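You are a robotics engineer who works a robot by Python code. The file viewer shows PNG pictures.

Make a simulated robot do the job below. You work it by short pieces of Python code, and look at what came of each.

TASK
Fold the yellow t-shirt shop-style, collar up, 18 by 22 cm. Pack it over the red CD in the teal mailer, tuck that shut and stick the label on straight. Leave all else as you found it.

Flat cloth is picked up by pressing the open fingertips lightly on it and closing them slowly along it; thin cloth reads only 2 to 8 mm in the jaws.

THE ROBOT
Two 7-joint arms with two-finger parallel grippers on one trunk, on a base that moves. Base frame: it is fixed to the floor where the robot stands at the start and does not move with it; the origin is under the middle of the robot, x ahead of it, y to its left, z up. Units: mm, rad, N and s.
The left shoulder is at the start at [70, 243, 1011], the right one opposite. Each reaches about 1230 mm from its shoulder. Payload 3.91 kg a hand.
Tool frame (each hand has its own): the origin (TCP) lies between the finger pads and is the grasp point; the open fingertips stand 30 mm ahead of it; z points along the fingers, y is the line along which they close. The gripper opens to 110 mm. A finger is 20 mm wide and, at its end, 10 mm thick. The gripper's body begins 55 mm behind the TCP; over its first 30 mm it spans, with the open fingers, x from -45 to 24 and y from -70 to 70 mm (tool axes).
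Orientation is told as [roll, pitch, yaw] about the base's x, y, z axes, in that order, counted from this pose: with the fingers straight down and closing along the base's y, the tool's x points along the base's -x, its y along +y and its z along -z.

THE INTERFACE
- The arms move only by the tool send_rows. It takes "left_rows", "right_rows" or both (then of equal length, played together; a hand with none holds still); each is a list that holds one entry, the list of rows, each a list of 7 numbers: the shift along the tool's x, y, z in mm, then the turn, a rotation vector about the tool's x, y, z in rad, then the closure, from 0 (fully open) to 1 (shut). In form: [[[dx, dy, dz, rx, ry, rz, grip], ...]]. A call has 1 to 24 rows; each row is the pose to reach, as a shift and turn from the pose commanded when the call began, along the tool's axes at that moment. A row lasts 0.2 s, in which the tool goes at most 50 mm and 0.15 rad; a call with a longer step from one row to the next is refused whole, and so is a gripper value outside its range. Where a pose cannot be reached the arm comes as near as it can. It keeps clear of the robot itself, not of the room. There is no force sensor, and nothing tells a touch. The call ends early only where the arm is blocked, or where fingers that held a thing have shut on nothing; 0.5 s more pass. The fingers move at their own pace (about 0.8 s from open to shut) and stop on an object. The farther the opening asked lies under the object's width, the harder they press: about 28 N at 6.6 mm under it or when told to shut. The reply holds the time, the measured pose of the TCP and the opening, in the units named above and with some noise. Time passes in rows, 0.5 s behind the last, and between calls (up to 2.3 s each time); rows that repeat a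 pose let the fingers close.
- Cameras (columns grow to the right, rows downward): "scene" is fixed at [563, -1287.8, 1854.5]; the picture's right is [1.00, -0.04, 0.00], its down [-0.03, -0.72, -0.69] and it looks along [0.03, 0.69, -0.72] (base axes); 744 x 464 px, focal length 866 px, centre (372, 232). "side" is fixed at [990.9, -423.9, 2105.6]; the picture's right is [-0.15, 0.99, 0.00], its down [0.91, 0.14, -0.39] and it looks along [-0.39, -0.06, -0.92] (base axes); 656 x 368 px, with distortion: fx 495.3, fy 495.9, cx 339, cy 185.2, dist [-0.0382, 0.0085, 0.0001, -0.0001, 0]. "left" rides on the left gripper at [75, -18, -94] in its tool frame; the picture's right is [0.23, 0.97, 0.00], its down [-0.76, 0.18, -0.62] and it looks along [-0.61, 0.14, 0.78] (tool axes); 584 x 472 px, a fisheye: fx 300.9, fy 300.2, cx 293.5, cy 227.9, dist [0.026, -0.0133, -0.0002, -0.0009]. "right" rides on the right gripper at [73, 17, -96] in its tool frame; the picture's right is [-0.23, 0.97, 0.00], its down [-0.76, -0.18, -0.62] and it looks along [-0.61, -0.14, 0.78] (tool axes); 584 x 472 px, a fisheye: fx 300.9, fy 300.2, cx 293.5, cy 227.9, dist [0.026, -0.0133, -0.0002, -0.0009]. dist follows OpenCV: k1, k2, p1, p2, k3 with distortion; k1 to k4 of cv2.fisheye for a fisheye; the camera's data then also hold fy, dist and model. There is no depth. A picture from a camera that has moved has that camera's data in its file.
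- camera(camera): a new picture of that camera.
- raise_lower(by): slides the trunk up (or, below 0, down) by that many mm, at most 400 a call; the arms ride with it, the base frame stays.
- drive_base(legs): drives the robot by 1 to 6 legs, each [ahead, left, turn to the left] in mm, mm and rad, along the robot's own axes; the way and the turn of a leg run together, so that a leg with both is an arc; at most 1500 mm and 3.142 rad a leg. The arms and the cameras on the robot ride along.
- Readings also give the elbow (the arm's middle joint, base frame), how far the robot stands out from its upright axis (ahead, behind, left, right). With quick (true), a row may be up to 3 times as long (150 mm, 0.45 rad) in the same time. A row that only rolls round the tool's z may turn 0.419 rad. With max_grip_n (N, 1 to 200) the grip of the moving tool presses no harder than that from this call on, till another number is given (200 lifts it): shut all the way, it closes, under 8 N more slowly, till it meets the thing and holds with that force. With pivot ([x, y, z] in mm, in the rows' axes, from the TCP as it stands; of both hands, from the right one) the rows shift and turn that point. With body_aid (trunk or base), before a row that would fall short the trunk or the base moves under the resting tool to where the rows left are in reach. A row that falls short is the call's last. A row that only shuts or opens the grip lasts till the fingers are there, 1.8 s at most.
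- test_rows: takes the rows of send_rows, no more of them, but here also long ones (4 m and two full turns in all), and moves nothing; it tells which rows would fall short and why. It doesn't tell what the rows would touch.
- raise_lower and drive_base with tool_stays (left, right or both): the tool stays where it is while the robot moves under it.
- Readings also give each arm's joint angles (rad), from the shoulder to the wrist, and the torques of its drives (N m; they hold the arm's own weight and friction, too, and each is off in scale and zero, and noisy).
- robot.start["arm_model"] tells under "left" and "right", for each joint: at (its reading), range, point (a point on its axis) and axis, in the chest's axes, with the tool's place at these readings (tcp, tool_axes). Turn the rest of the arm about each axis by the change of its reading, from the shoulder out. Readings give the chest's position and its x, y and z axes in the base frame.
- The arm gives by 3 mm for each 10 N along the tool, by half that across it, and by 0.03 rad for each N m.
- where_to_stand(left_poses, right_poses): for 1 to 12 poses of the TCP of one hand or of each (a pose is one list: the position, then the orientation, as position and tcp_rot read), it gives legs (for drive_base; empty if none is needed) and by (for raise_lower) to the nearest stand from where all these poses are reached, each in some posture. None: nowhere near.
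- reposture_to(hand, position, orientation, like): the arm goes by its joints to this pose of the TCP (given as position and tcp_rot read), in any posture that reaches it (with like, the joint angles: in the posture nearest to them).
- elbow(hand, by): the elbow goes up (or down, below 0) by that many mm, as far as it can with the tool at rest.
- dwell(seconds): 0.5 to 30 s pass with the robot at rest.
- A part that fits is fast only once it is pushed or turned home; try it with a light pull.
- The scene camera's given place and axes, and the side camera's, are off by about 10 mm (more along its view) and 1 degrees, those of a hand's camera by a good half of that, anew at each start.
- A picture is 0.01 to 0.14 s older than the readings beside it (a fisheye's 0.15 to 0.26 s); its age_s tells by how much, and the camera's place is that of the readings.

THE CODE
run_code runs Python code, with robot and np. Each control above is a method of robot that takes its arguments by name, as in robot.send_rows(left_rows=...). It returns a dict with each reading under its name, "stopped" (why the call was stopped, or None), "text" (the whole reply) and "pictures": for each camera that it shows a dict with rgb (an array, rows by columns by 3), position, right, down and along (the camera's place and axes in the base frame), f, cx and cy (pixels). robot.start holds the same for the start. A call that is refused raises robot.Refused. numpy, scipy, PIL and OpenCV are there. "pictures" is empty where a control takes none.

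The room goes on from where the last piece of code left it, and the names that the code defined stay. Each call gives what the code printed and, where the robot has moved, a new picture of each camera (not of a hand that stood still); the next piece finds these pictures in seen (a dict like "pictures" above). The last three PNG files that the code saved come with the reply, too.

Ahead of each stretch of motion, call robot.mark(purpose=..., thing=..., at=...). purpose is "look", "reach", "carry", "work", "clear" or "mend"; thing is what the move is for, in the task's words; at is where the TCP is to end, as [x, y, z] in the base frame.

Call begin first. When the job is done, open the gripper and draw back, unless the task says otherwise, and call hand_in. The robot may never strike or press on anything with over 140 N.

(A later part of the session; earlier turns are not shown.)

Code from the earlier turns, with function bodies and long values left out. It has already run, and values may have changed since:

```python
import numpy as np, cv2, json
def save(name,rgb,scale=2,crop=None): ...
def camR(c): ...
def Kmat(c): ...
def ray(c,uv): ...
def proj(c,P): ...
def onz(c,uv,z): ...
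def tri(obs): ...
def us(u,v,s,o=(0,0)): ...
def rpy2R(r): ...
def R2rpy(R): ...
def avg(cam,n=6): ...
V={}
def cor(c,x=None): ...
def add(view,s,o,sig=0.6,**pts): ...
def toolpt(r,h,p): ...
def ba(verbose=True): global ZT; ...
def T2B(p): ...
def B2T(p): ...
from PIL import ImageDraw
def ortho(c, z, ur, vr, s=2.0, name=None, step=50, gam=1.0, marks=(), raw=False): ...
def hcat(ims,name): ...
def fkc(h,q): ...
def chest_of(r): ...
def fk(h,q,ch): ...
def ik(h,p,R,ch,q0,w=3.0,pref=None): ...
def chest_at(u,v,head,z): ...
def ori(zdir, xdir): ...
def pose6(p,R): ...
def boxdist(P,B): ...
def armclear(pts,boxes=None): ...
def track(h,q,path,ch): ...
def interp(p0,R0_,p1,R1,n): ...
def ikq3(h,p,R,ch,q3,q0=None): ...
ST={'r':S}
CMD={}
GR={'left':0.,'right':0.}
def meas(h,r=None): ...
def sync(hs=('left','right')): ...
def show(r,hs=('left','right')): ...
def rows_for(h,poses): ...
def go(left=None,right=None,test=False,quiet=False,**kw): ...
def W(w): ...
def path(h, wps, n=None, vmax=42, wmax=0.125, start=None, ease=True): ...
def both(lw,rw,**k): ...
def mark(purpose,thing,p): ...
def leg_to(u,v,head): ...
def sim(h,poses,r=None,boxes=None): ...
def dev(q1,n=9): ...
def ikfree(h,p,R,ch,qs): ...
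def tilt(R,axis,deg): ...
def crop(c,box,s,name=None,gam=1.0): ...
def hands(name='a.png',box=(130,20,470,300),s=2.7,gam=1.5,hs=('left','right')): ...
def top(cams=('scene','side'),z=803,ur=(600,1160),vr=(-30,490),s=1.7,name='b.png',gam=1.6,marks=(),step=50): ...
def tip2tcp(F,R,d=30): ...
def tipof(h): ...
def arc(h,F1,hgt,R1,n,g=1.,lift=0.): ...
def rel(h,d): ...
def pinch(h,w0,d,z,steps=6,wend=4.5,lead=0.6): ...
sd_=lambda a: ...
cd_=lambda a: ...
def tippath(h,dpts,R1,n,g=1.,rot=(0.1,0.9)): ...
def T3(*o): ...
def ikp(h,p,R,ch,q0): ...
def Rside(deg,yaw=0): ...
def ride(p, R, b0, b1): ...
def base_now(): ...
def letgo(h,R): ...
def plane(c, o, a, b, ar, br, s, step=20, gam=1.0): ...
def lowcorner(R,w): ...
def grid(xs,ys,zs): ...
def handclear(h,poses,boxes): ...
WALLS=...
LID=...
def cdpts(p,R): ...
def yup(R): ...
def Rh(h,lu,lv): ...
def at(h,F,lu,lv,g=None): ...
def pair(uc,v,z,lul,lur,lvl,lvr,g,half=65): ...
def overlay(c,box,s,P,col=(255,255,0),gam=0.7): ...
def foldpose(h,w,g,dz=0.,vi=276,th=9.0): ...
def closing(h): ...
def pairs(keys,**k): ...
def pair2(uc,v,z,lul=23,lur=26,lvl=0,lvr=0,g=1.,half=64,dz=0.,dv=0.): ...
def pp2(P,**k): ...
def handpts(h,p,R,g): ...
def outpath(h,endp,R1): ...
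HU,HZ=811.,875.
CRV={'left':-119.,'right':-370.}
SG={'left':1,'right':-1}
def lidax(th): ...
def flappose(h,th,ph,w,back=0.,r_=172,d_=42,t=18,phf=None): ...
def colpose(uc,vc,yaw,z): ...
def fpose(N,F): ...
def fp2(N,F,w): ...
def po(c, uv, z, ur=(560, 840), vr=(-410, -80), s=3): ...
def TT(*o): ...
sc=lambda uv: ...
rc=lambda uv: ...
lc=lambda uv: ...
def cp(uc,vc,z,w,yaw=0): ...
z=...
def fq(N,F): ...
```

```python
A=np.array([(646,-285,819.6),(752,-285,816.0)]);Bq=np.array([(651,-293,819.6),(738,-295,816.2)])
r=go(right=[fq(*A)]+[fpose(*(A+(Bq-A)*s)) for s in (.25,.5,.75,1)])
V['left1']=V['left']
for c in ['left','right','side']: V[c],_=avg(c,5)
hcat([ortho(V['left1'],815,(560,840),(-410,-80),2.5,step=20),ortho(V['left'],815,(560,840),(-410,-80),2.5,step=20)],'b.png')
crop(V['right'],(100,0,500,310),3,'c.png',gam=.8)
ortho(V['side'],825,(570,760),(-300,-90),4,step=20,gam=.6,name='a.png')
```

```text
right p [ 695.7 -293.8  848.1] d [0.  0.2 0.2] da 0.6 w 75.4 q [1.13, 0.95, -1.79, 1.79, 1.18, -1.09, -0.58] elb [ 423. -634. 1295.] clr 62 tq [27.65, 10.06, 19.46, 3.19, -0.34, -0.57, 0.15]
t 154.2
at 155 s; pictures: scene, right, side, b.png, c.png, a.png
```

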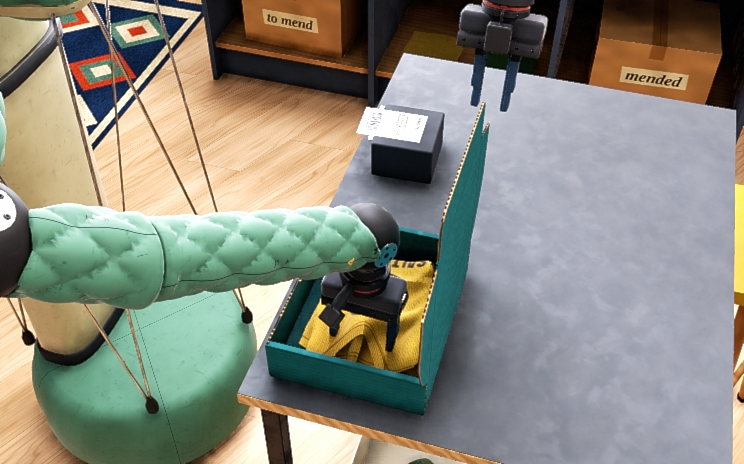

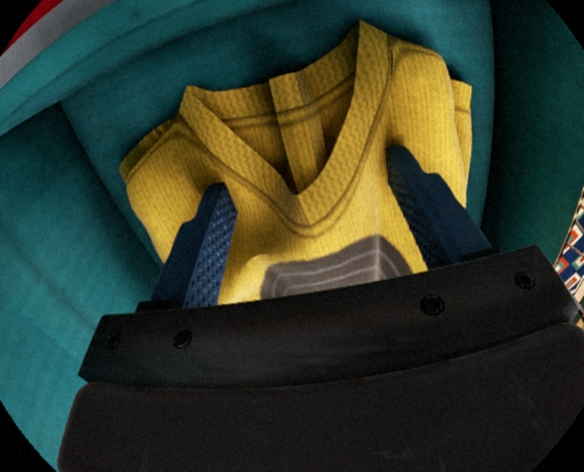

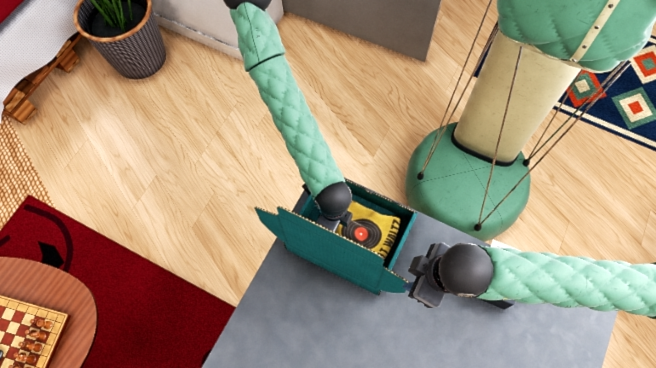

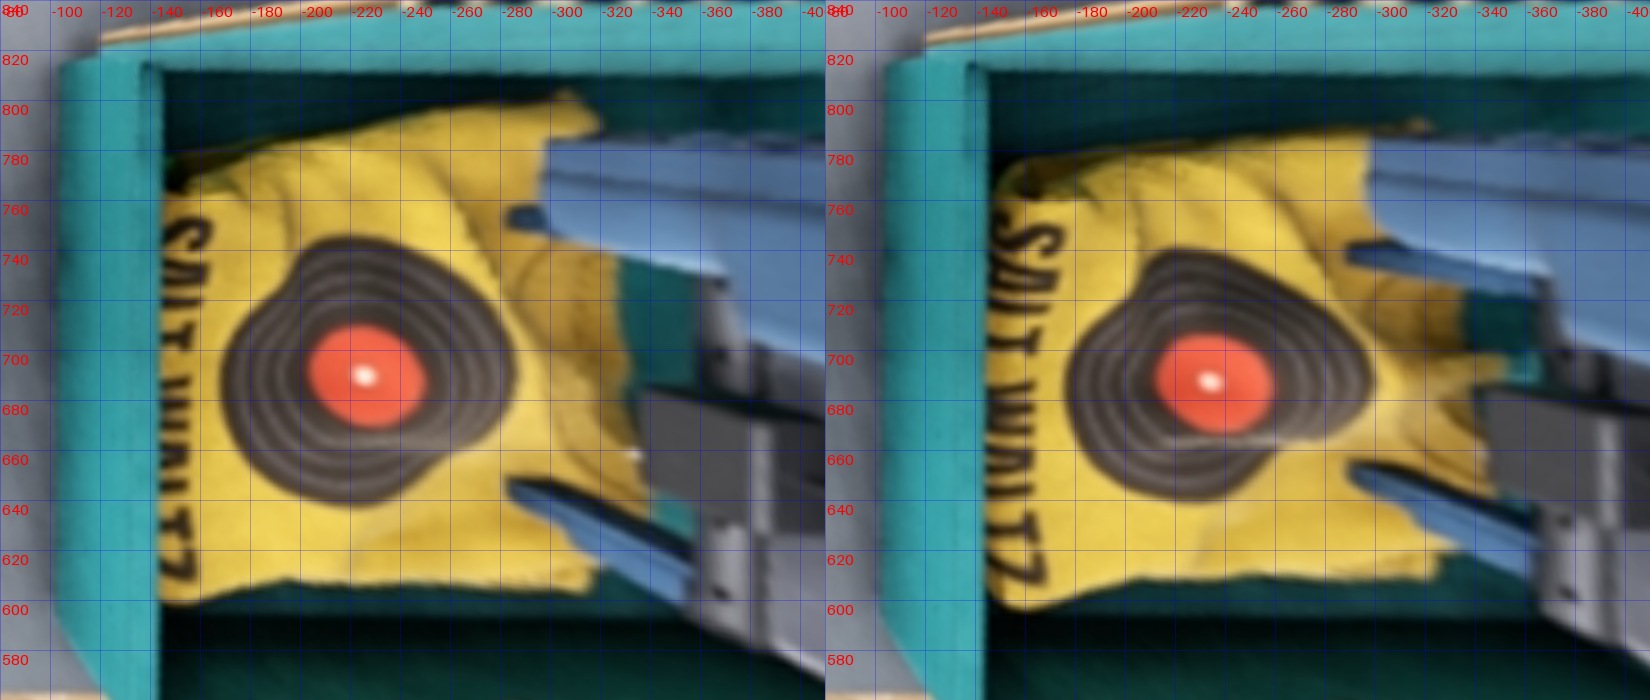

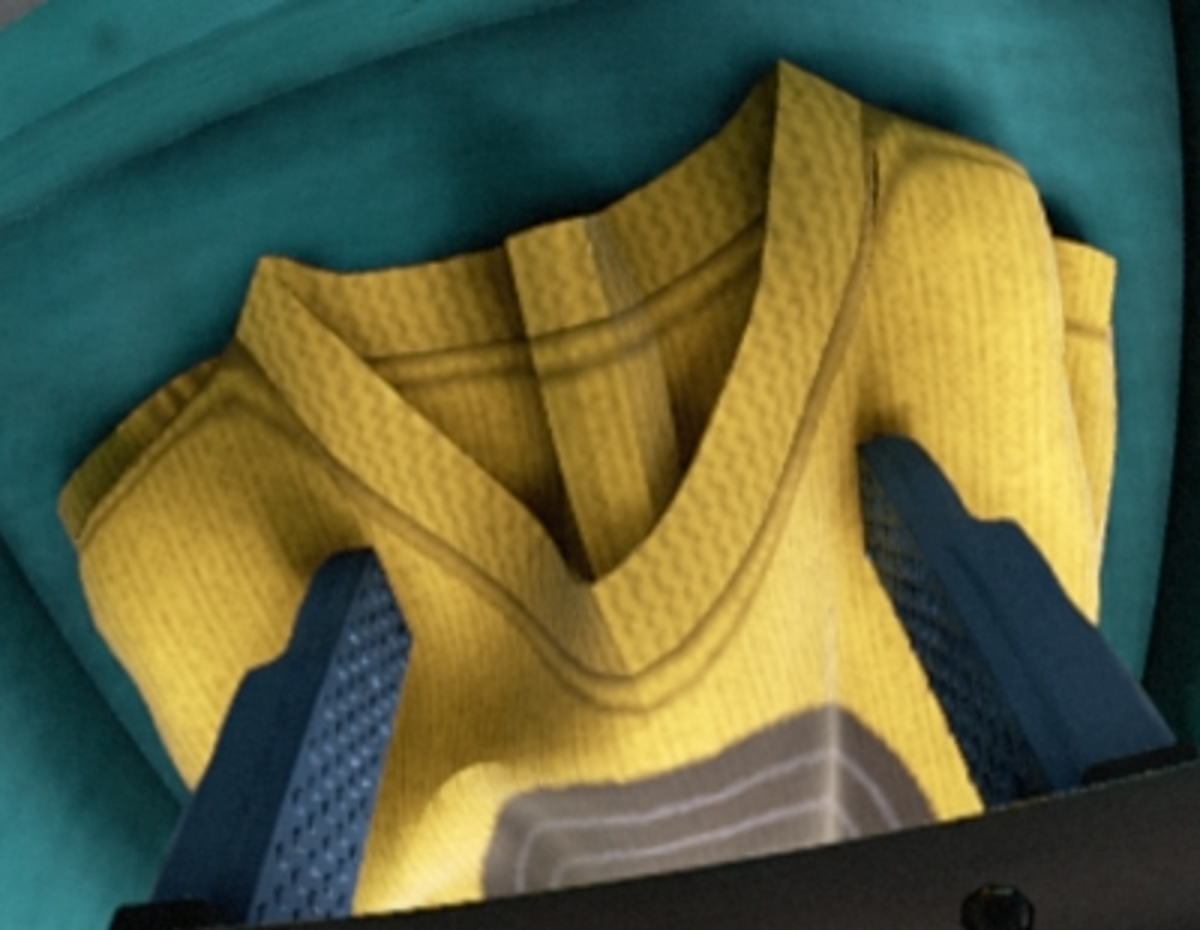

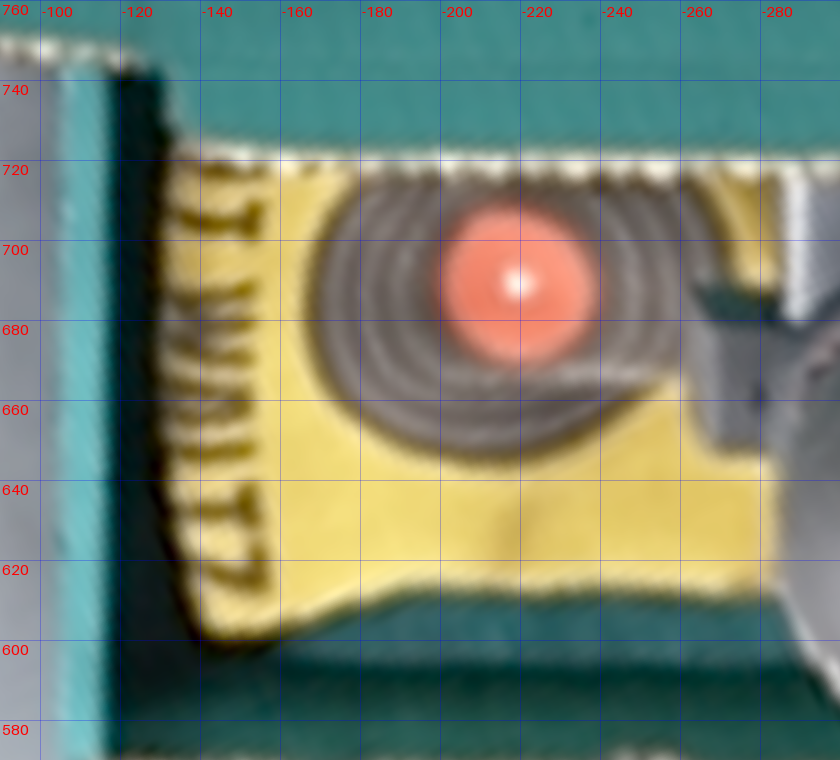

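```python
p,R,g=CMD['right'][0],CMD['right'][1],GR['right']
mark('clear','yellow t-shirt',p+[0,-40,130])
r=go(right=[(p+[0,0,6],R,g),(p+[0,0,24],R,g),(p+[0,-4,58],R,g),(p+[0,-18,100],R,g),(p+[0,-38,128],R,g)])
for c in ['scene','left','right','side']: V[c],_=avg(c,5)
crop(V['right'],(100,60,500,330),3.5,'c.png',gam=.8)
hcat([ortho(V['left'],815,(560,840),(-410,-80),3,step=20),ortho(V['side'],825,(560,840),(-380,-90),3,step=20,gam=.7)],'b.png')
crop(V['scene'],(250,220,470,400),6,'a.png')
```

```text
right p [ 694.7 -332.8  976.6] d [-1.  -0.8  0.7] da 0.5 w 75.2 q [1.26, 1.09, -1.74, 1.94, 1.28, -1.23, -0.64] elb [ 379. -678. 1358.] clr 65 tq [26.7, 7.55, 22.79, 2.3, -0.24, -0.21, 0.26]
t 157.1
at 157 s; pictures: scene, right, side, c.png, b.png, a.png
```

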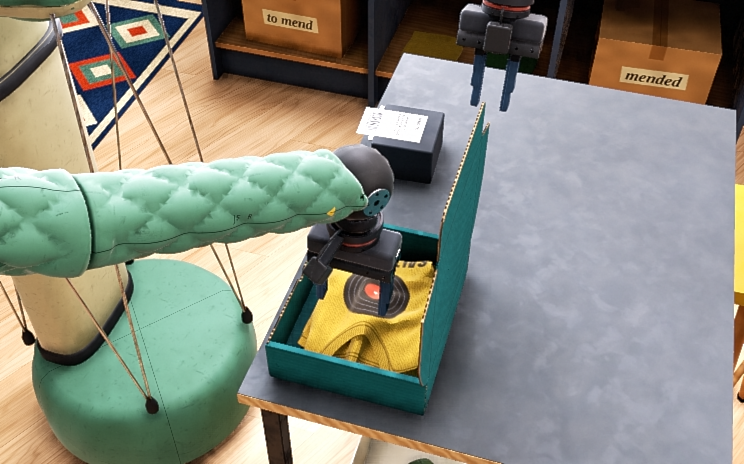

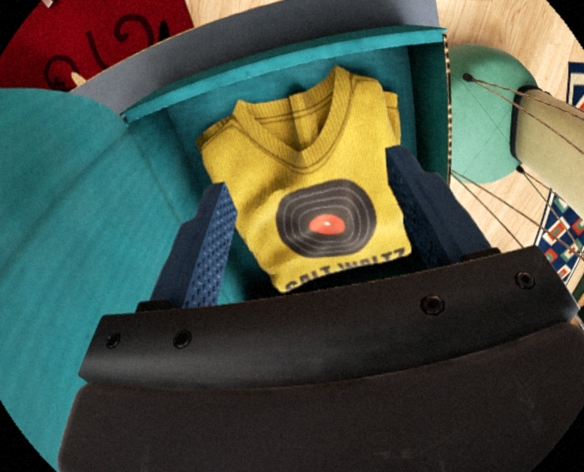

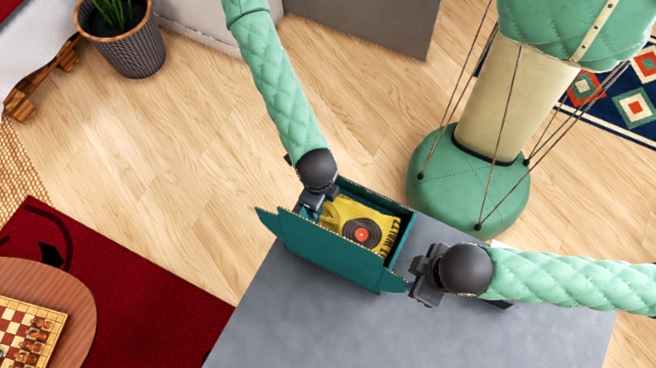

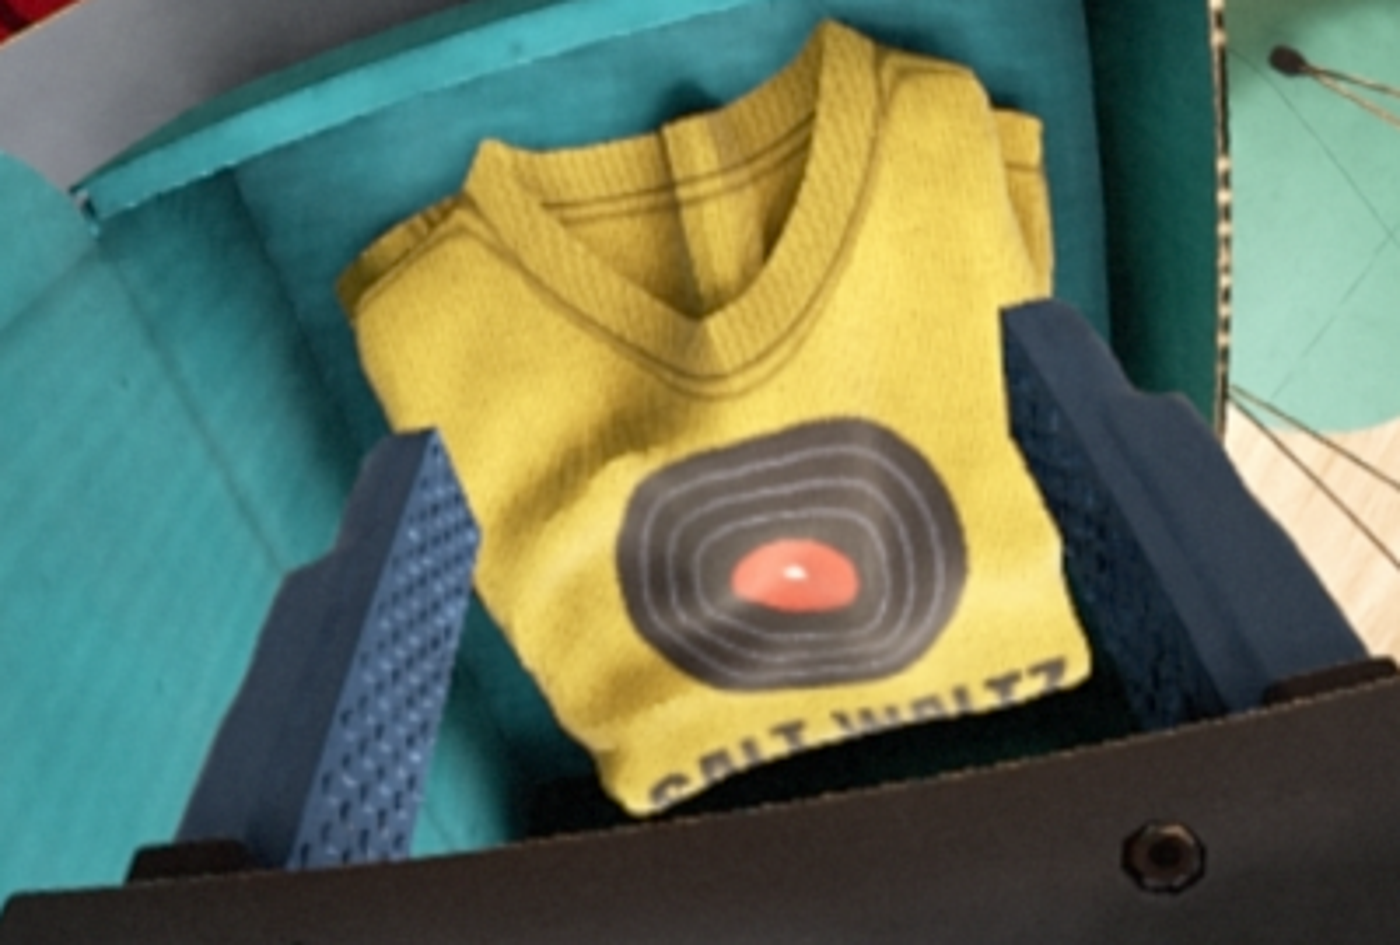

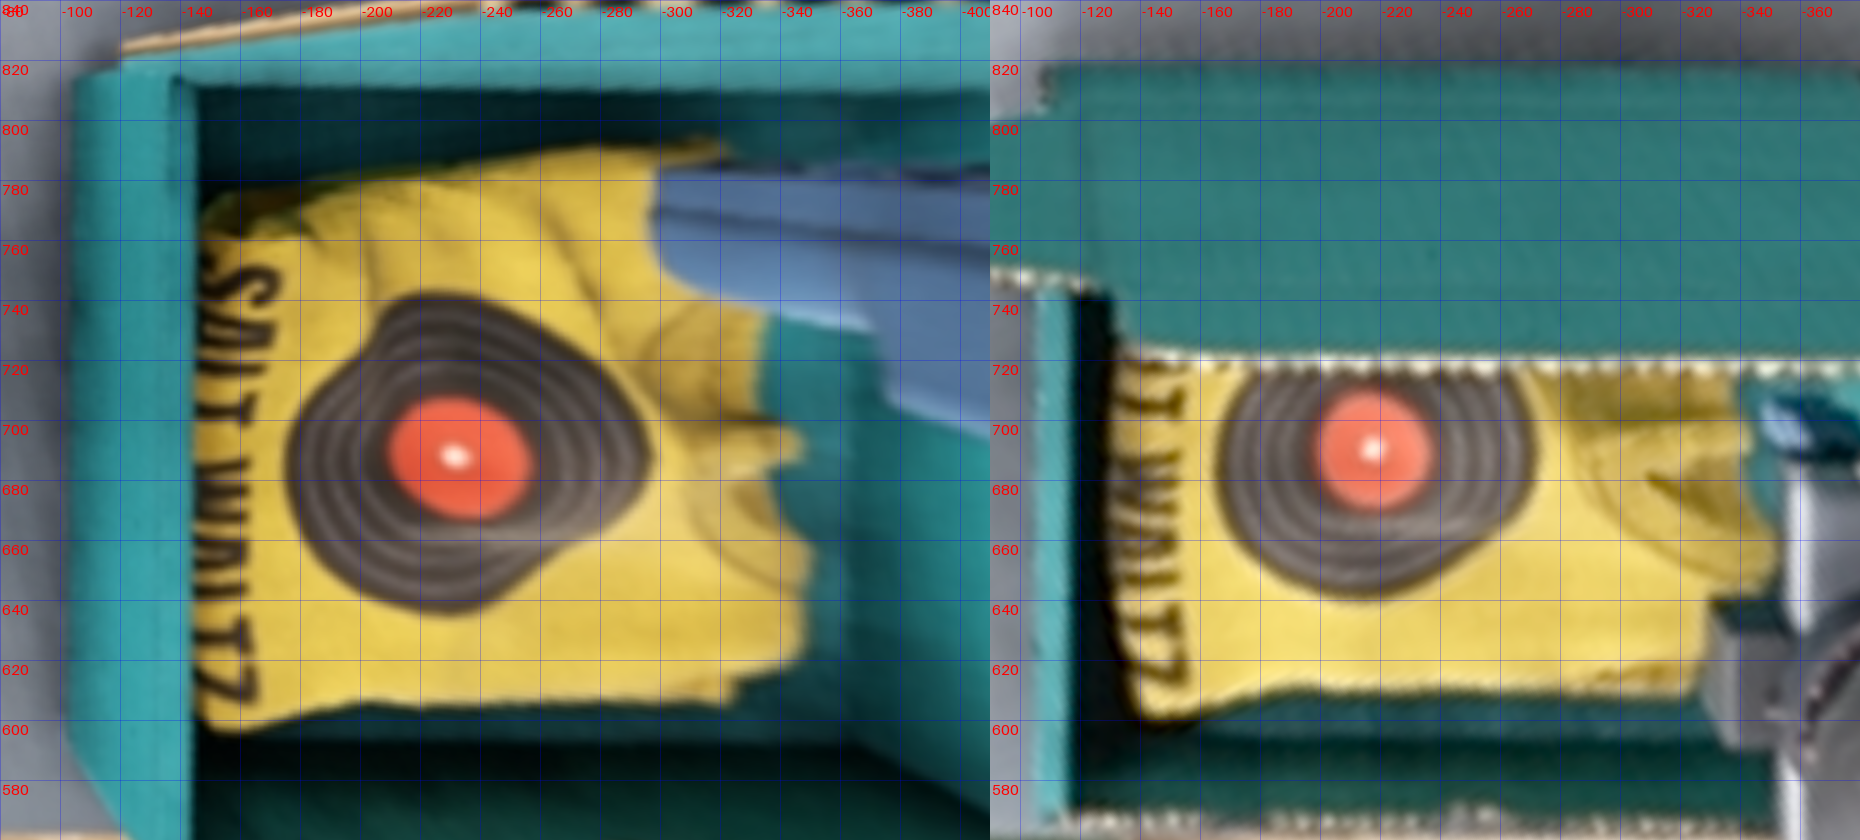

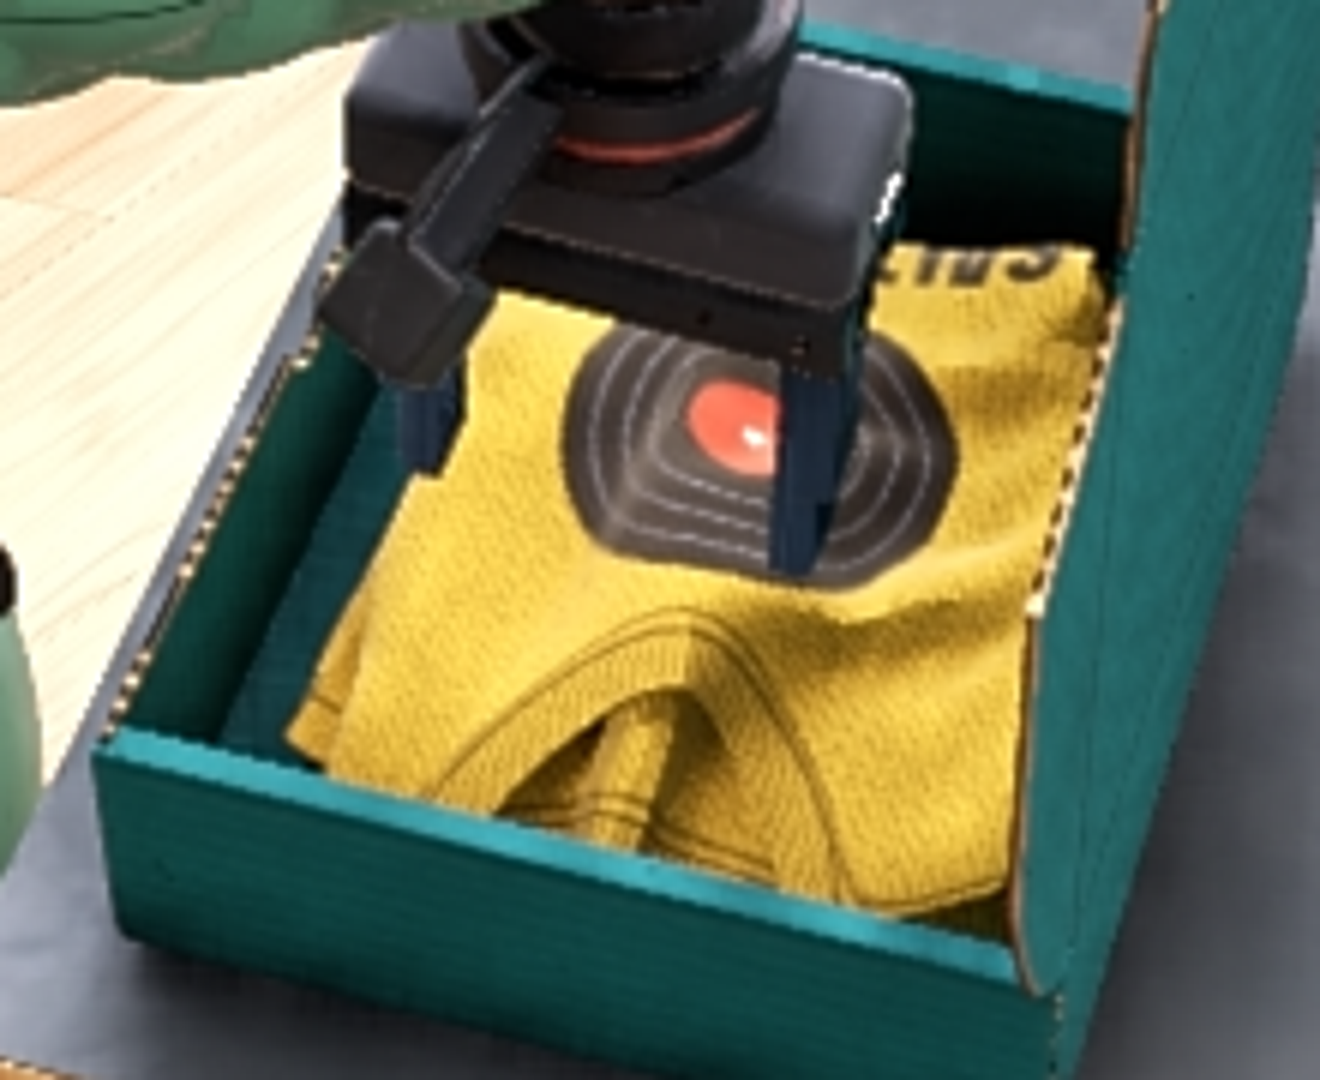

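```python
sd=lambda uv:('side',po('side',(uv[0]-990,uv[1]),825,(560,840),(-380,-90)))
M={}
M['hemN']=TT(sc((287,738)),rc((1042,120)),lc((732,705)))
M['hemF']=TT(rc((336,288)),lc((718,138)))
M['colN']=TT(rc((830,20)),sd((1778,552)))
M['dot']=TT(rc((795,572)),lc((456,457)),sd((1373,450)),sc((755,437)))
M['neck']=TT(rc((702,318)),sc((688,688)))
M['neck2']=TT(rc((712,392)),sc((690,608)))
M['backridge']=TT(rc((690,118)),lc((803,445)))
M['foldN']=TT(rc((1088,675)),lc((215,728)),sd((1145,715)))
M['foldF']=TT(rc((635,812)),sc((1088,245)))
for k in M: print(k,M[k])
```

```text
hemN (array([ 603.6, -324. ,  814.4]), [1.8, 2.8, 1.3])
hemF (array([ 792.1, -323.8,  808.9]), [2.0, 2.0])
colN (array([ 649.5, -356.1,  807.1]), [0.9, 0.9])
dot (array([ 692.6, -216.7,  836.1]), [2.5, 1.5, 0.7, 0.7])
neck (array([ 697.7, -294.1,  828.7]), [0.4, 0.4])
neck2 (array([ 697.6, -288. ,  854.1]), [1.1, 1.1])
backridge (array([ 690.2, -342.9,  819.2]), [2.7, 2.7])
foldN (array([ 604.7, -142.3,  832.7]), [1.7, 2.1, 1.0])
foldF (array([ 760.2, -138.3,  846.3]), [0.1, 0.1])
at 157 s; pictures: none, as the robot has not moved
```

```python
HR=flappose('right',90,0,30,55)
pr=path('right',[((705,-400,1060),tilt(CMD['right'][1],[1,0,0],8),W(55)),((745,-440,1128),HR[1],W(35)),HR])
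print(len(pr),handclear('right',pr,WALLS+LID)); print(go(right=pr,test=True))
def seq(h):
    S=[flappose(h,90,0,30,b) for b in (55,25,0)]+[flappose(h,90,a,6) for a in np.arange(0,121,10)]+[flappose(h,t,120,6) for t in np.arange(85,24,-5)]
    return S
ch=chest_of(ST['r'])
for h in ('left','right'):
    q=np.array(ST['r'][h+'_joint angles'])
    for i,(p,R,g) in enumerate((pr if h=='right' else [])+seq(h)):
        q,e=ik(h,T2B(p),R,ch,q,w=1.0); pts=fk(h,q,ch)[2]
        if i%3==0 or e>2: print(h,i,p.round(),'e%.0f'%e,np.round(q,2).tolist(),'elb',B2T(pts[3]).round(),'wr',B2T(pts[5]).round(),'clr%.0f'%armclear(pts))
for h in ('left','right'): print([j['range'] for j in robot.start['arm_model'][h]['joints']] if 'joints' in robot.start['arm_model'][h] else robot.start['arm_model'][h])
```

```text
8 [45, 42, 40, 48, 48, 30, 11, 16]
every row is in reach
left 0 [ 811.  -51. 1128.] e0 [1.16, 0.41, -1.29, 1.67, 1.33, -1.42, -0.4] elb [ 587.  453. 1255.] wr [ 811.    8. 1309.] clr145
left 3 [ 811.  -68. 1076.] e0 [1.12, 0.38, -1.32, 1.62, 1.28, -1.36, -0.41] elb [ 583.  436. 1231.] wr [ 811.   -9. 1256.] clr96
left 6 [ 785.  -75. 1076.] e0 [1.06, 0.38, -1.3, 1.74, 1.05, -1.4, 0.21] elb [ 570.  438. 1207.] wr [ 756.  -24. 1256.] clr94
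left 9 [ 767.  -93. 1076.] e0 [1.01, 0.32, -1.27, 1.78, 0.84, -1.54, 0.79] elb [ 565.  407. 1179.] wr [ 716.  -64. 1256.] clr93
left 12 [ 760. -119. 1076.] e0 [0.96, 0.22, -1.24, 1.74, 0.69, -1.74, 1.28] elb [ 562.  351. 1153.] wr [ 701. -119. 1256.] clr92
left 15 [ 767. -145. 1076.] e0 [0.92, 0.09, -1.17, 1.63, 0.58, -1.93, 1.71] elb [ 556.  284. 1133.] wr [ 716. -174. 1256.] clr81
left 18 [ 716. -145. 1057.] e0 [0.89, 0.14, -1.31, 1.79, 0.35, -1.89, 1.85] elb [ 541.  309. 1115.] wr [ 620. -174. 1219.] clr146
left 21 [ 672. -145. 1026.] e0 [0.86, 0.17, -1.47, 1.87, 0.07, -1.86, 1.98] elb [ 528.  323. 1101.] wr [ 538. -174. 1158.] clr220
left 24 [ 638. -145.  985.] e0 [0.84, 0.17, -1.65, 1.87, -0.23, -1.86, 2.12] elb [ 516.  325. 1087.] wr [ 474. -174. 1077.] clr270
left 27 [ 615. -145.  937.] e0 [0.82, 0.15, -1.8, 1.77, -0.5, -1.88, 2.25] elb [ 504.  313. 1073.] wr [ 433. -174.  983.] clr300
right 0 [ 696. -347.  992.] e0 [1.27, 1.11, -1.73, 1.92, 1.34, -1.23, -0.69] elb [ 377. -685. 1362.] wr [ 703. -352. 1182.] clr56
right 3 [ 711. -414. 1083.] e0 [1.33, 1.26, -1.64, 1.9, 1.58, -1.23, -0.94] elb [ 315. -719. 1399.] wr [ 717. -450. 1269.] clr113
right 6 [ 791. -439. 1128.] e0 [1.37, 1.2, -1.57, 1.7, 1.76, -1.24, -1.13] elb [ 345. -707. 1402.] wr [ 791. -498. 1309.] clr147
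right 9 [ 811. -429. 1099.] e0 [1.34, 1.15, -1.58, 1.64, 1.75, -1.21, -1.14] elb [ 368. -694. 1390.] wr [ 811. -488. 1280.] clr118
right 12 [ 802. -420. 1076.] e0 [1.31, 1.16, -1.6, 1.68, 1.7, -1.12, -0.94] elb [ 360. -697. 1384.] wr [ 792. -478. 1256.] clr96
right 15 [ 778. -409. 1076.] e0 [1.31, 1.22, -1.61, 1.83, 1.49, -1.01, -0.27] elb [ 332. -711. 1390.] wr [ 740. -454. 1256.] clr94
right 18 [ 763. -388. 1076.] e0 [1.29, 1.22, -1.61, 1.94, 1.22, -1.04, 0.46] elb [ 331. -711. 1386.] wr [ 708. -408. 1256.] clr93
right 21 [ 761. -361. 1076.] e0 [1.27, 1.16, -1.59, 1.99, 1.05, -1.2, 1.12] elb [ 359. -696. 1373.] wr [ 703. -351. 1256.] clr91
right 24 [ 749. -344. 1071.] e0 [1.23, 1.13, -1.57, 2.04, 0.9, -1.3, 1.57] elb [ 370. -688. 1360.] wr [ 683. -315. 1246.] clr100
right 27 [ 701. -344. 1048.] e0 [1.11, 1.21, -1.6, 2.19, 0.5, -1.19, 1.81] elb [ 321. -709. 1349.] wr [ 591. -315. 1201.] clr170
right 30 [ 660. -344. 1014.] e0 [0.96, 1.24, -1.64, 2.25, 0.01, -1.16, 2.09] elb [ 288. -717. 1328.] wr [ 514. -315. 1133.] clr244
right 33 [ 629. -344.  970.] e0 [0.8, 1.22, -1.69, 2.21, -0.47, -1.22, 2.37] elb [ 275. -711. 1293.] wr [ 458. -315. 1047.] clr300
right 36 [ 610. -344.  920.] e0 [0.68, 1.14, -1.73, 2.07, -0.86, -1.35, 2.6] elb [ 279. -692. 1244.] wr [ 425. -315.  950.] clr333
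{'at': [1.86262, 0.3824, -1.49243, 1.76715, 1.86698, -1.69454, 1.41372], 'range': [[-1.15192, 2.96706], [-0.40143, 2.56563], [-2.56563, 2.56563], [0.03491, 2.51327], [-2.86234, 2.86234], [-2.00713, 2.00713], [-3.00197, 3.00197]], 'point': [[60.6, 158.4, 0.9], [60.6, 245.1, 0.7], [204.3, 305.7, 45.2], [552.1, 413.0, 155.9], [611.2, 263.4, 188.1], [663.1, -69.1, 232.3], [664.1, -69.4, 177.3]], 'axis': [[0.0, -1.0, 0.0025], [-0.2965, 0.0024, 0.955], [-0.886, -0.3739, -0.2742], [0.3235, -0.075, -0.9433], [-0.1529, 0.9796, -0.1303], [-0.9875, -0.1564, -0.0169], [-0.0178, 0.0043, 0.9998]], 'slides': [False, False, False, False, False, False, False], 'tcp': [666.5, -69.9, 42.3], 'tool_axes': [[-0.9998, 0.0001, -0.0178], [0.0001, 1.0, -0.0043], [0.0178, -0.0043, -0.9998]]}
{'at': [1.8853, 0.2056, 1.3076, 2.10749, -1.9258, -1.58092, -2.35619], 'range': [[-1.15192, 2.96706], [-0.40143, 2.56563], [-2.56563, 2.56563], [0.03491, 2.51327], [-2.86234, 2.86234], [-2.00713, 2.00713], [-3.00197, 3.00197]], 'point': [[60.6, -153.3, 1.7], [60.6, -239.9, 1.9], [211.1, -272.9, 52.6], [552.4, -385.0, 177.6], [464.1, -522.5, 191.2], [224.4, -762.8, 191.3], [225.4, -763.1, 136.3]], 'axis': [[0.0, -1.0, 0.0025], [0.3182, -0.0024, -0.948], [0.928, -0.2034, 0.3121], [0.2569, -0.257, -0.9316], [-0.7063, -0.7079, 0.0005], [-0.7078, 0.7062, -0.0169], [0.0188, -0.0051, -0.9998]], 'slides': [False, False, False, False, False, False, False], 'tcp': [227.9, -763.8, 1.4], 'tool_axes': [[-0.9998, -0.0013, -0.0188], [-0.0012, 1.0, -0.0051], [0.0188, -0.0051, -0.9998]]}
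at 157 s; pictures: scene, side
```

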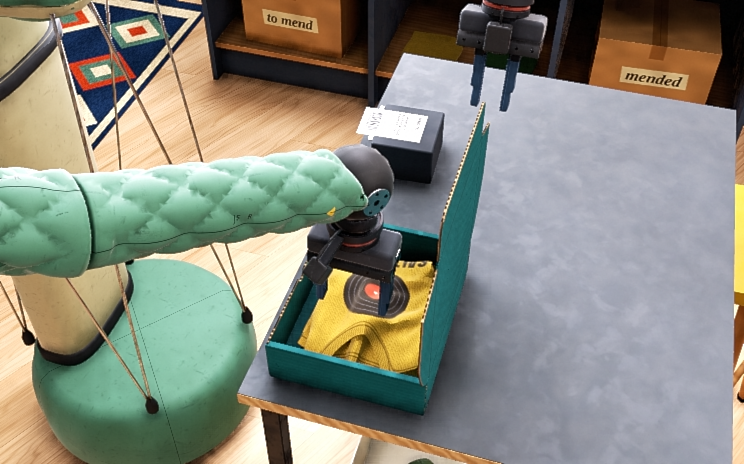

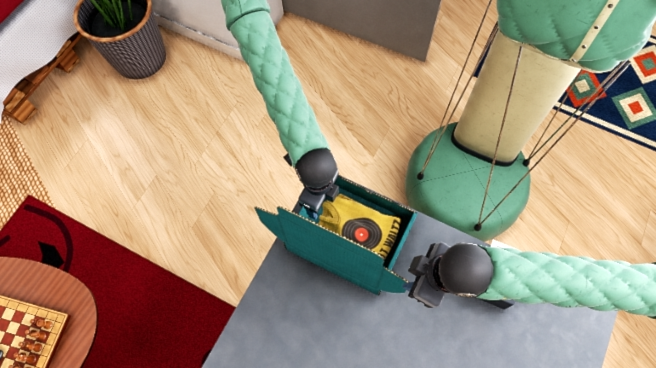

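```python
mark('reach','teal mailer',HR[0])
r=go(right=pr)
for c in ['scene','left','right','side']: V[c],_=avg(c,5)
def over(c,polys,box,s,gam=1.):
    im=crop(V[c],box,s,gam=gam); d=ImageDraw.Draw(im); cc=cor(V[c])
    for P in polys:
        P=np.array(P,float); Q=np.vstack([np.linspace(P[i],P[i+1],10) for i in range(len(P)-1)])
        q=(proj(cc,T2B(Q))+.5-np.array(box[:2]))*s; d.line([tuple(x) for x in q],fill=(255,0,255),width=1)
    return im
def flappoly(h,th,ph,hu=None):
    er,n=lidax(th); e=SG[h]*cd_(ph)*np.array([0,1.,0])+sd_(ph)*n; O=np.array([hu or HU,CRV[h],HZ])
    return [O+r_*er+d_*e for r_,d_ in ((5,0),(95,64),(193,64),(217,0),(5,0))]
def tuckpoly(th,a,hu=None):
    er,n=lidax(th); e=cd_(a)*er+sd_(a)*n; O=np.array([hu or HU,0,HZ])+225*er
    return [O+[0,v,0]+d*e for v,d in ((-122,0),(-122,60),(-366,60),(-366,0),(-122,0))]
PL=[flappoly('left',90,0),flappoly('right',90,0),tuckpoly(90,0)]
hcat([over(c,PL,(150,0,450,300),3) for c in ('left','right')],'a.png')
over('side',PL,(230,170,450,320),7).save('b.png')
plane(V['side'],(811,0,0),(0,1,0),(0,0,1),(-460,-30),(860,1190),3.5).save('c.png')
```

```text
right p [ 809.1 -438.7 1128.8] d [-1.9 -0.4  1. ] da 0.3 w 31.3 q [1.38, 1.18, -1.56, 1.69, 1.76, -1.26, -1.13] elb [ 348. -702. 1404.] clr 152 tq [29.17, 5.41, 26.66, 0.47, -0.06, -0.02, 0.17]
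t 159.1
at 159 s; pictures: scene, right, side, a.png, b.png, c.png
```

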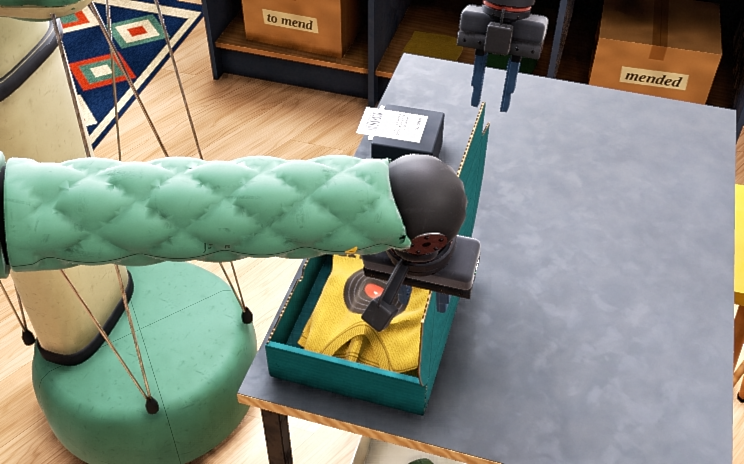

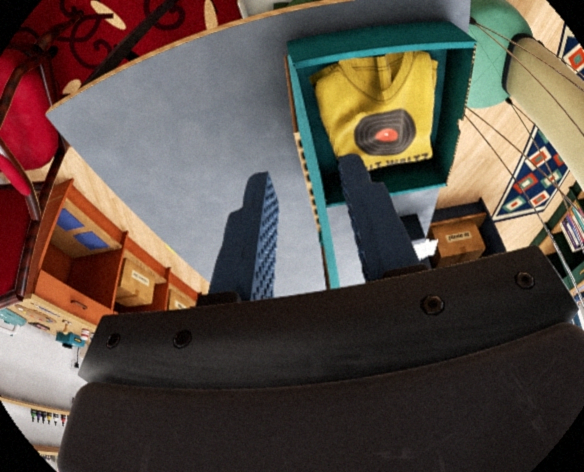

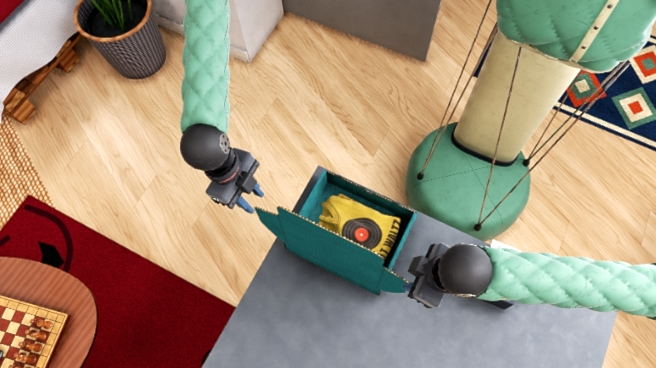

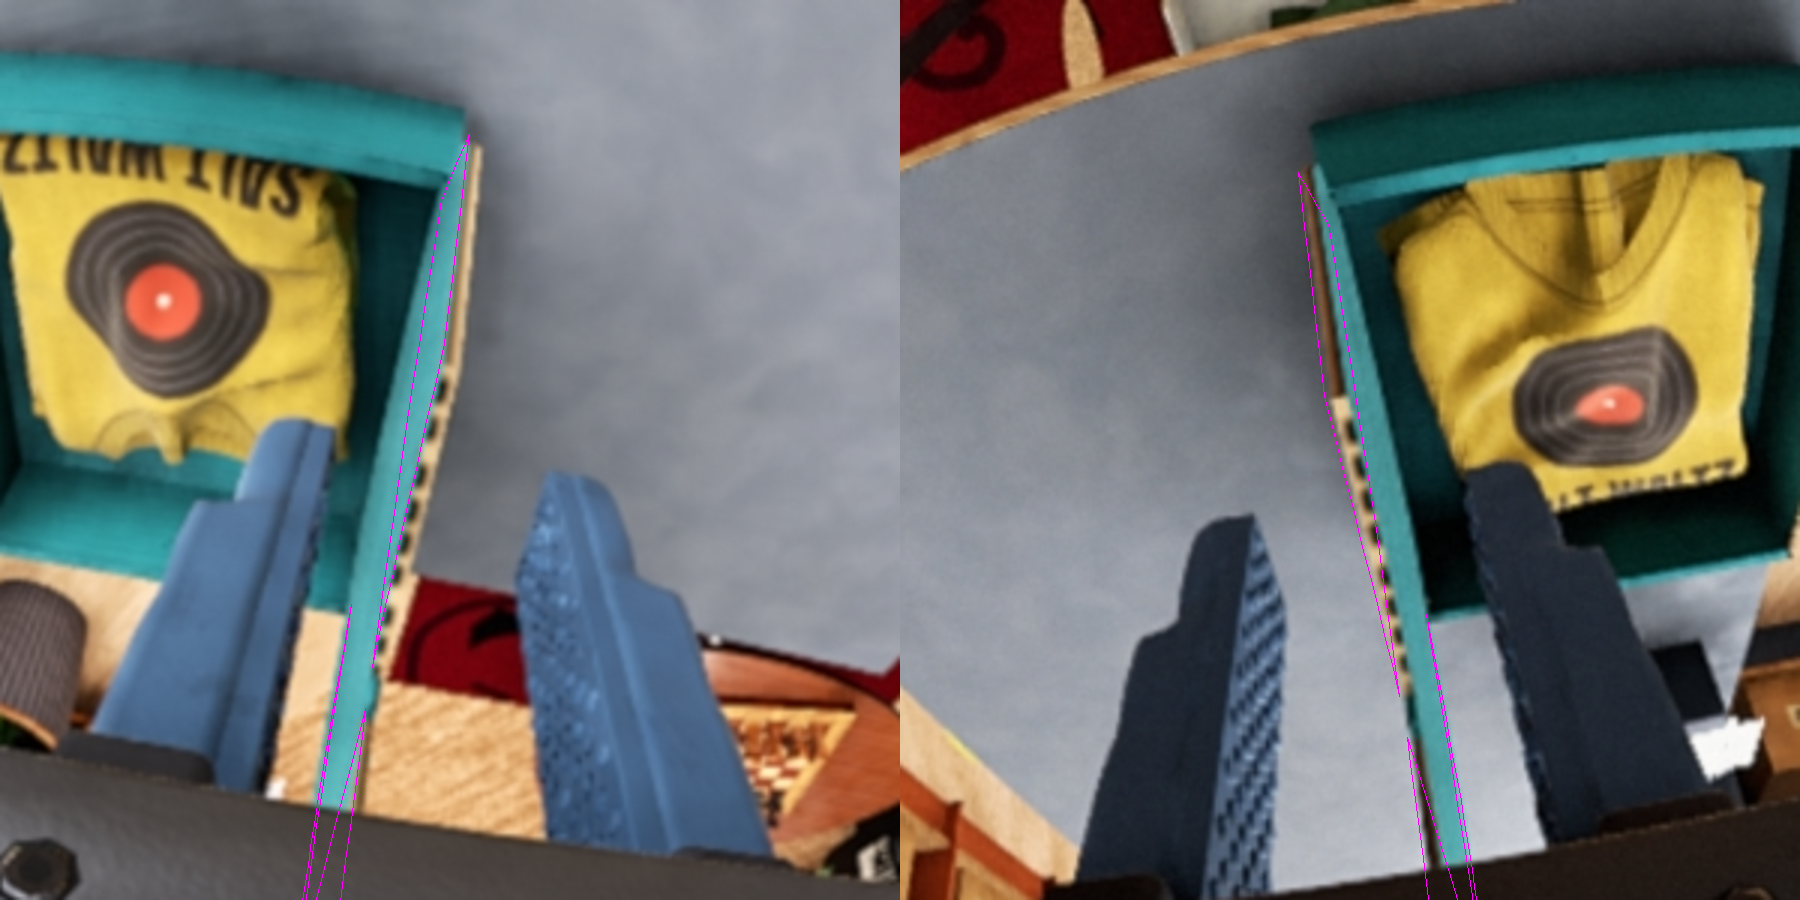

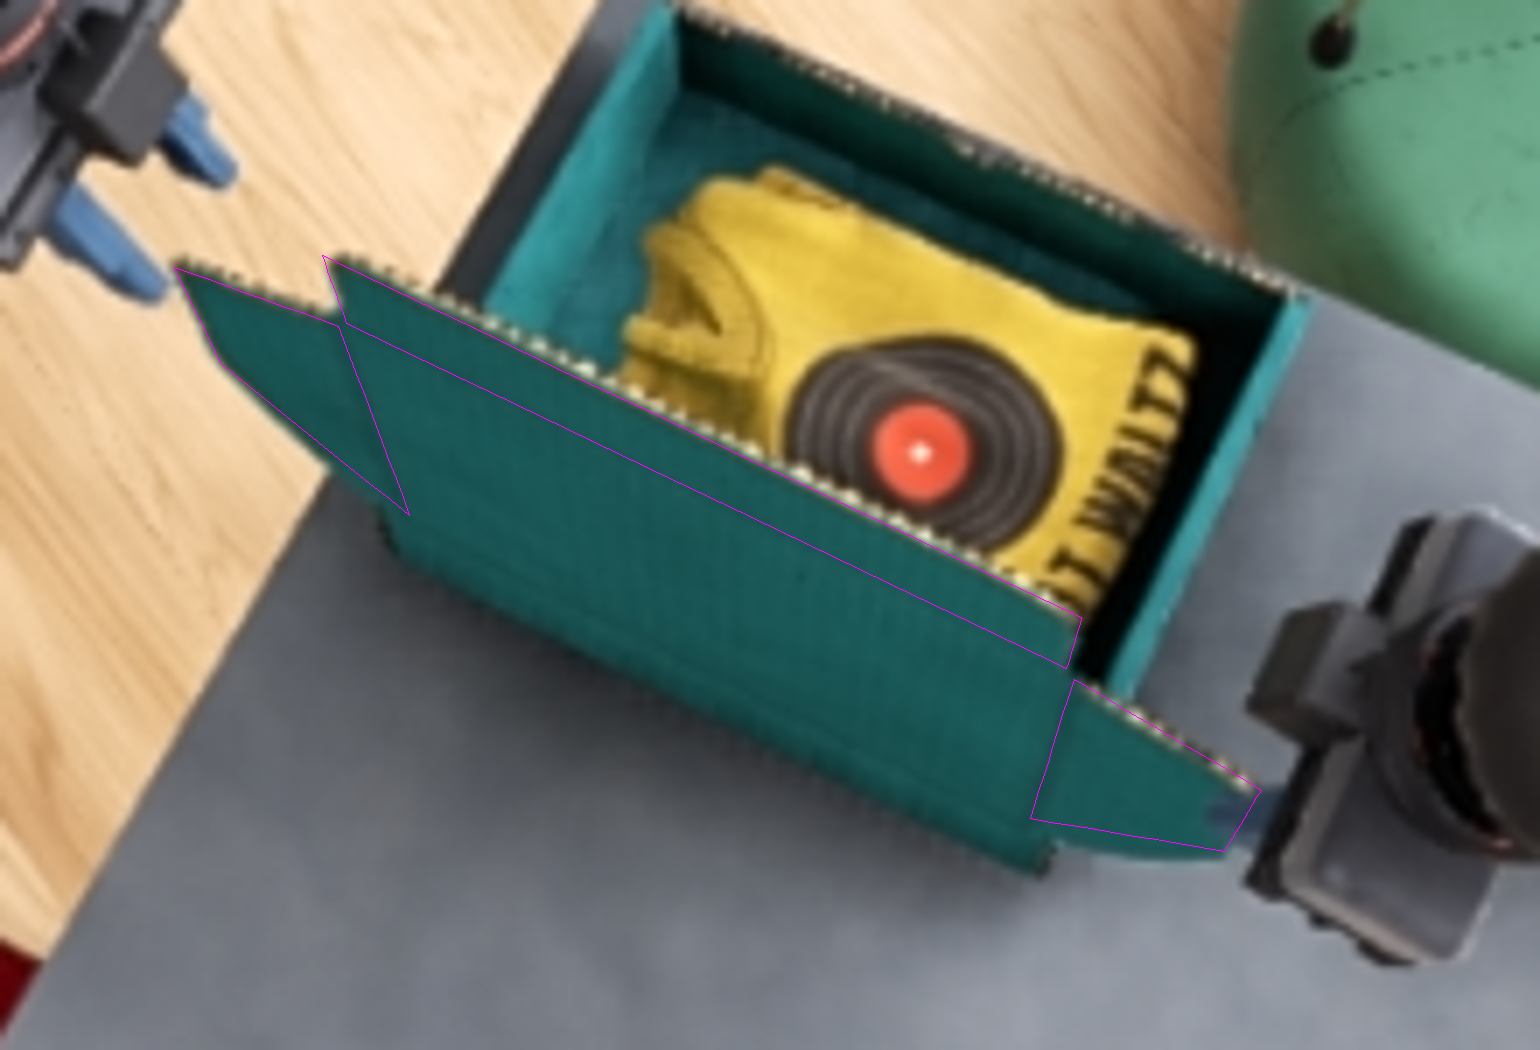

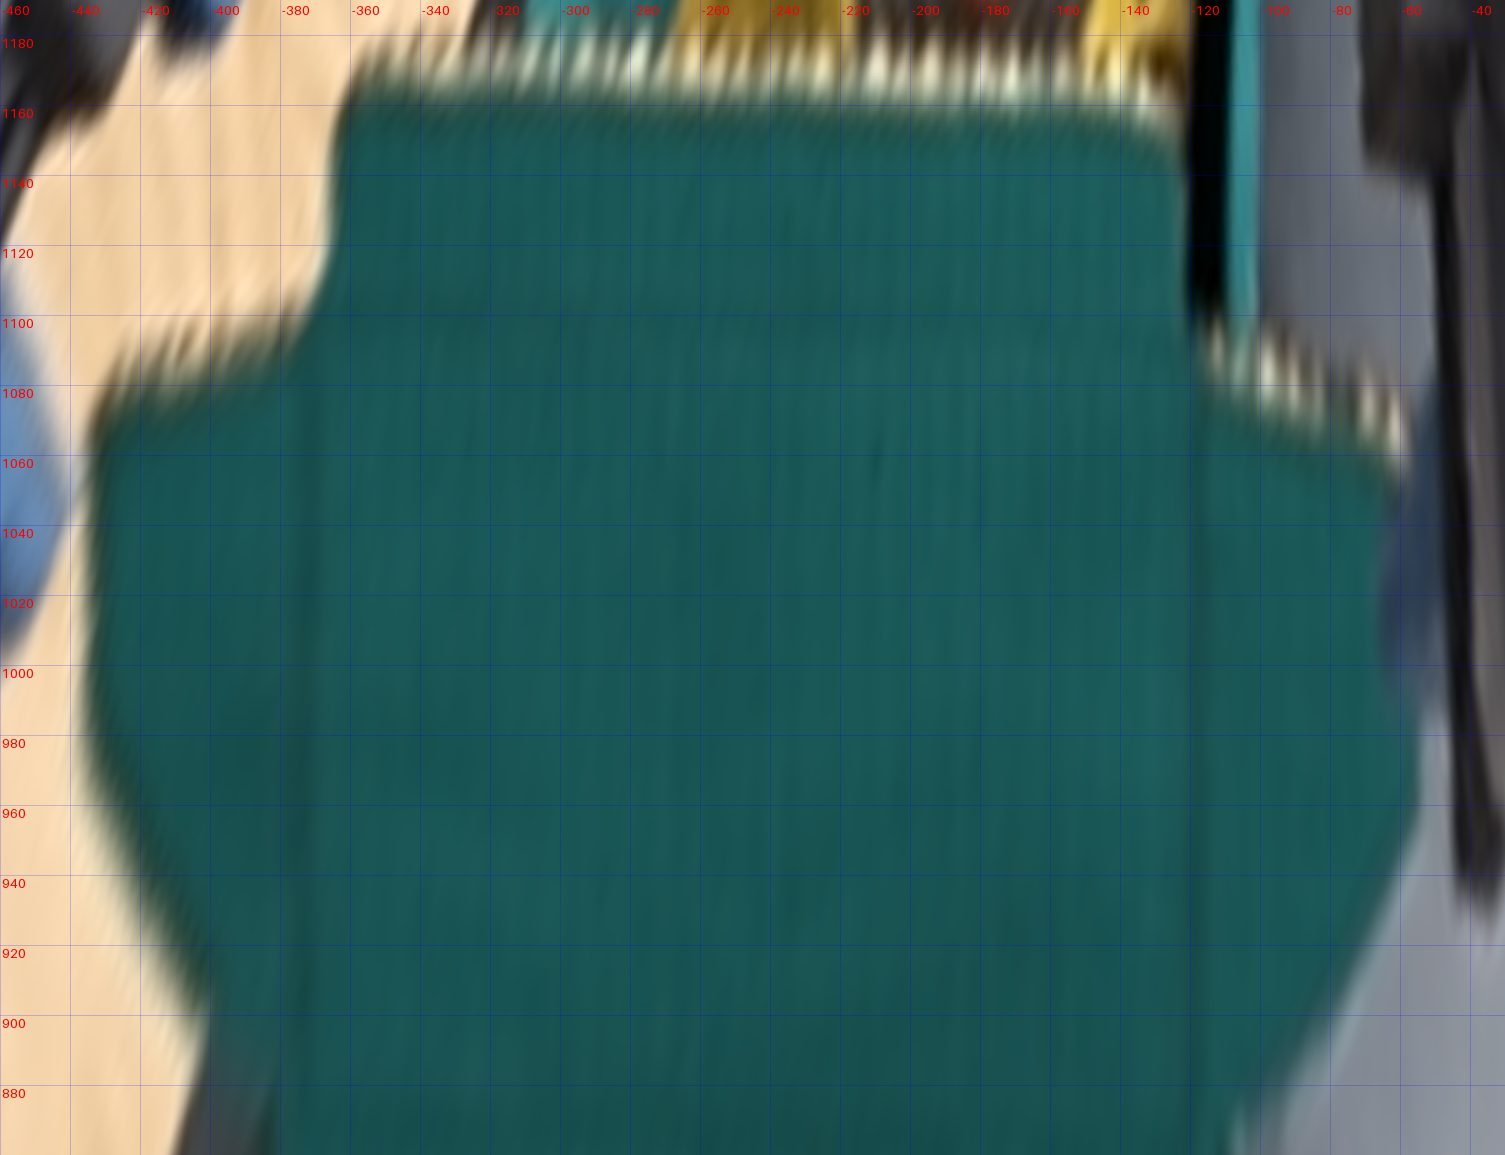

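```python
CRV={'left':-119.5,'right':-371.0}; DU={'left':1.0,'right':-1.0}
def fl(h,*a,**k):
    p,R,g=flappose(h,*a,**k); return (p+[DU[h],0,0],R,g)
D={h:[fl(h,90,0,w,b) for w,b in ((30,44),(28,24),(22,7),(14,0),(6,0))] for h in ('left','right')}
Fo={h:[fl(h,90,a,6) for a in np.r_[4,np.linspace(11,111,13),116]] for h in ('left','right')}
print(go(left=D['left']+Fo['left'],right=D['right']+Fo['right'],test=True))
mark('reach','teal mailer',D['right'][-1][0])
r=go(left=D['left'],right=D['right'])
hands()
```

```text
every row is in reach
left p [ 812.7  -68.3 1076. ] d [ 0.7 -0.1  0.5] da 0.3 w 6.2 q [1.12, 0.39, -1.32, 1.64, 1.27, -1.36, -0.4] elb [ 578.  442. 1232.] clr 103 tq [40.76, 1.14, 22.16, 3.33, 0.15, 0.17, 0.16]
right p [ 808.9 -422.5 1075.6] d [-1.1 -0.3  0.1] da 0.3 w 6.7 q [1.34, 1.15, -1.61, 1.67, 1.74, -1.18, -1.13] elb [ 362. -693. 1389.] clr 102 tq [29.39, 7.02, 26.49, -0.38, 0.08, -0.26, 0.26]
t 160.7
at 161 s; pictures: scene, right, left, side, a.png
```

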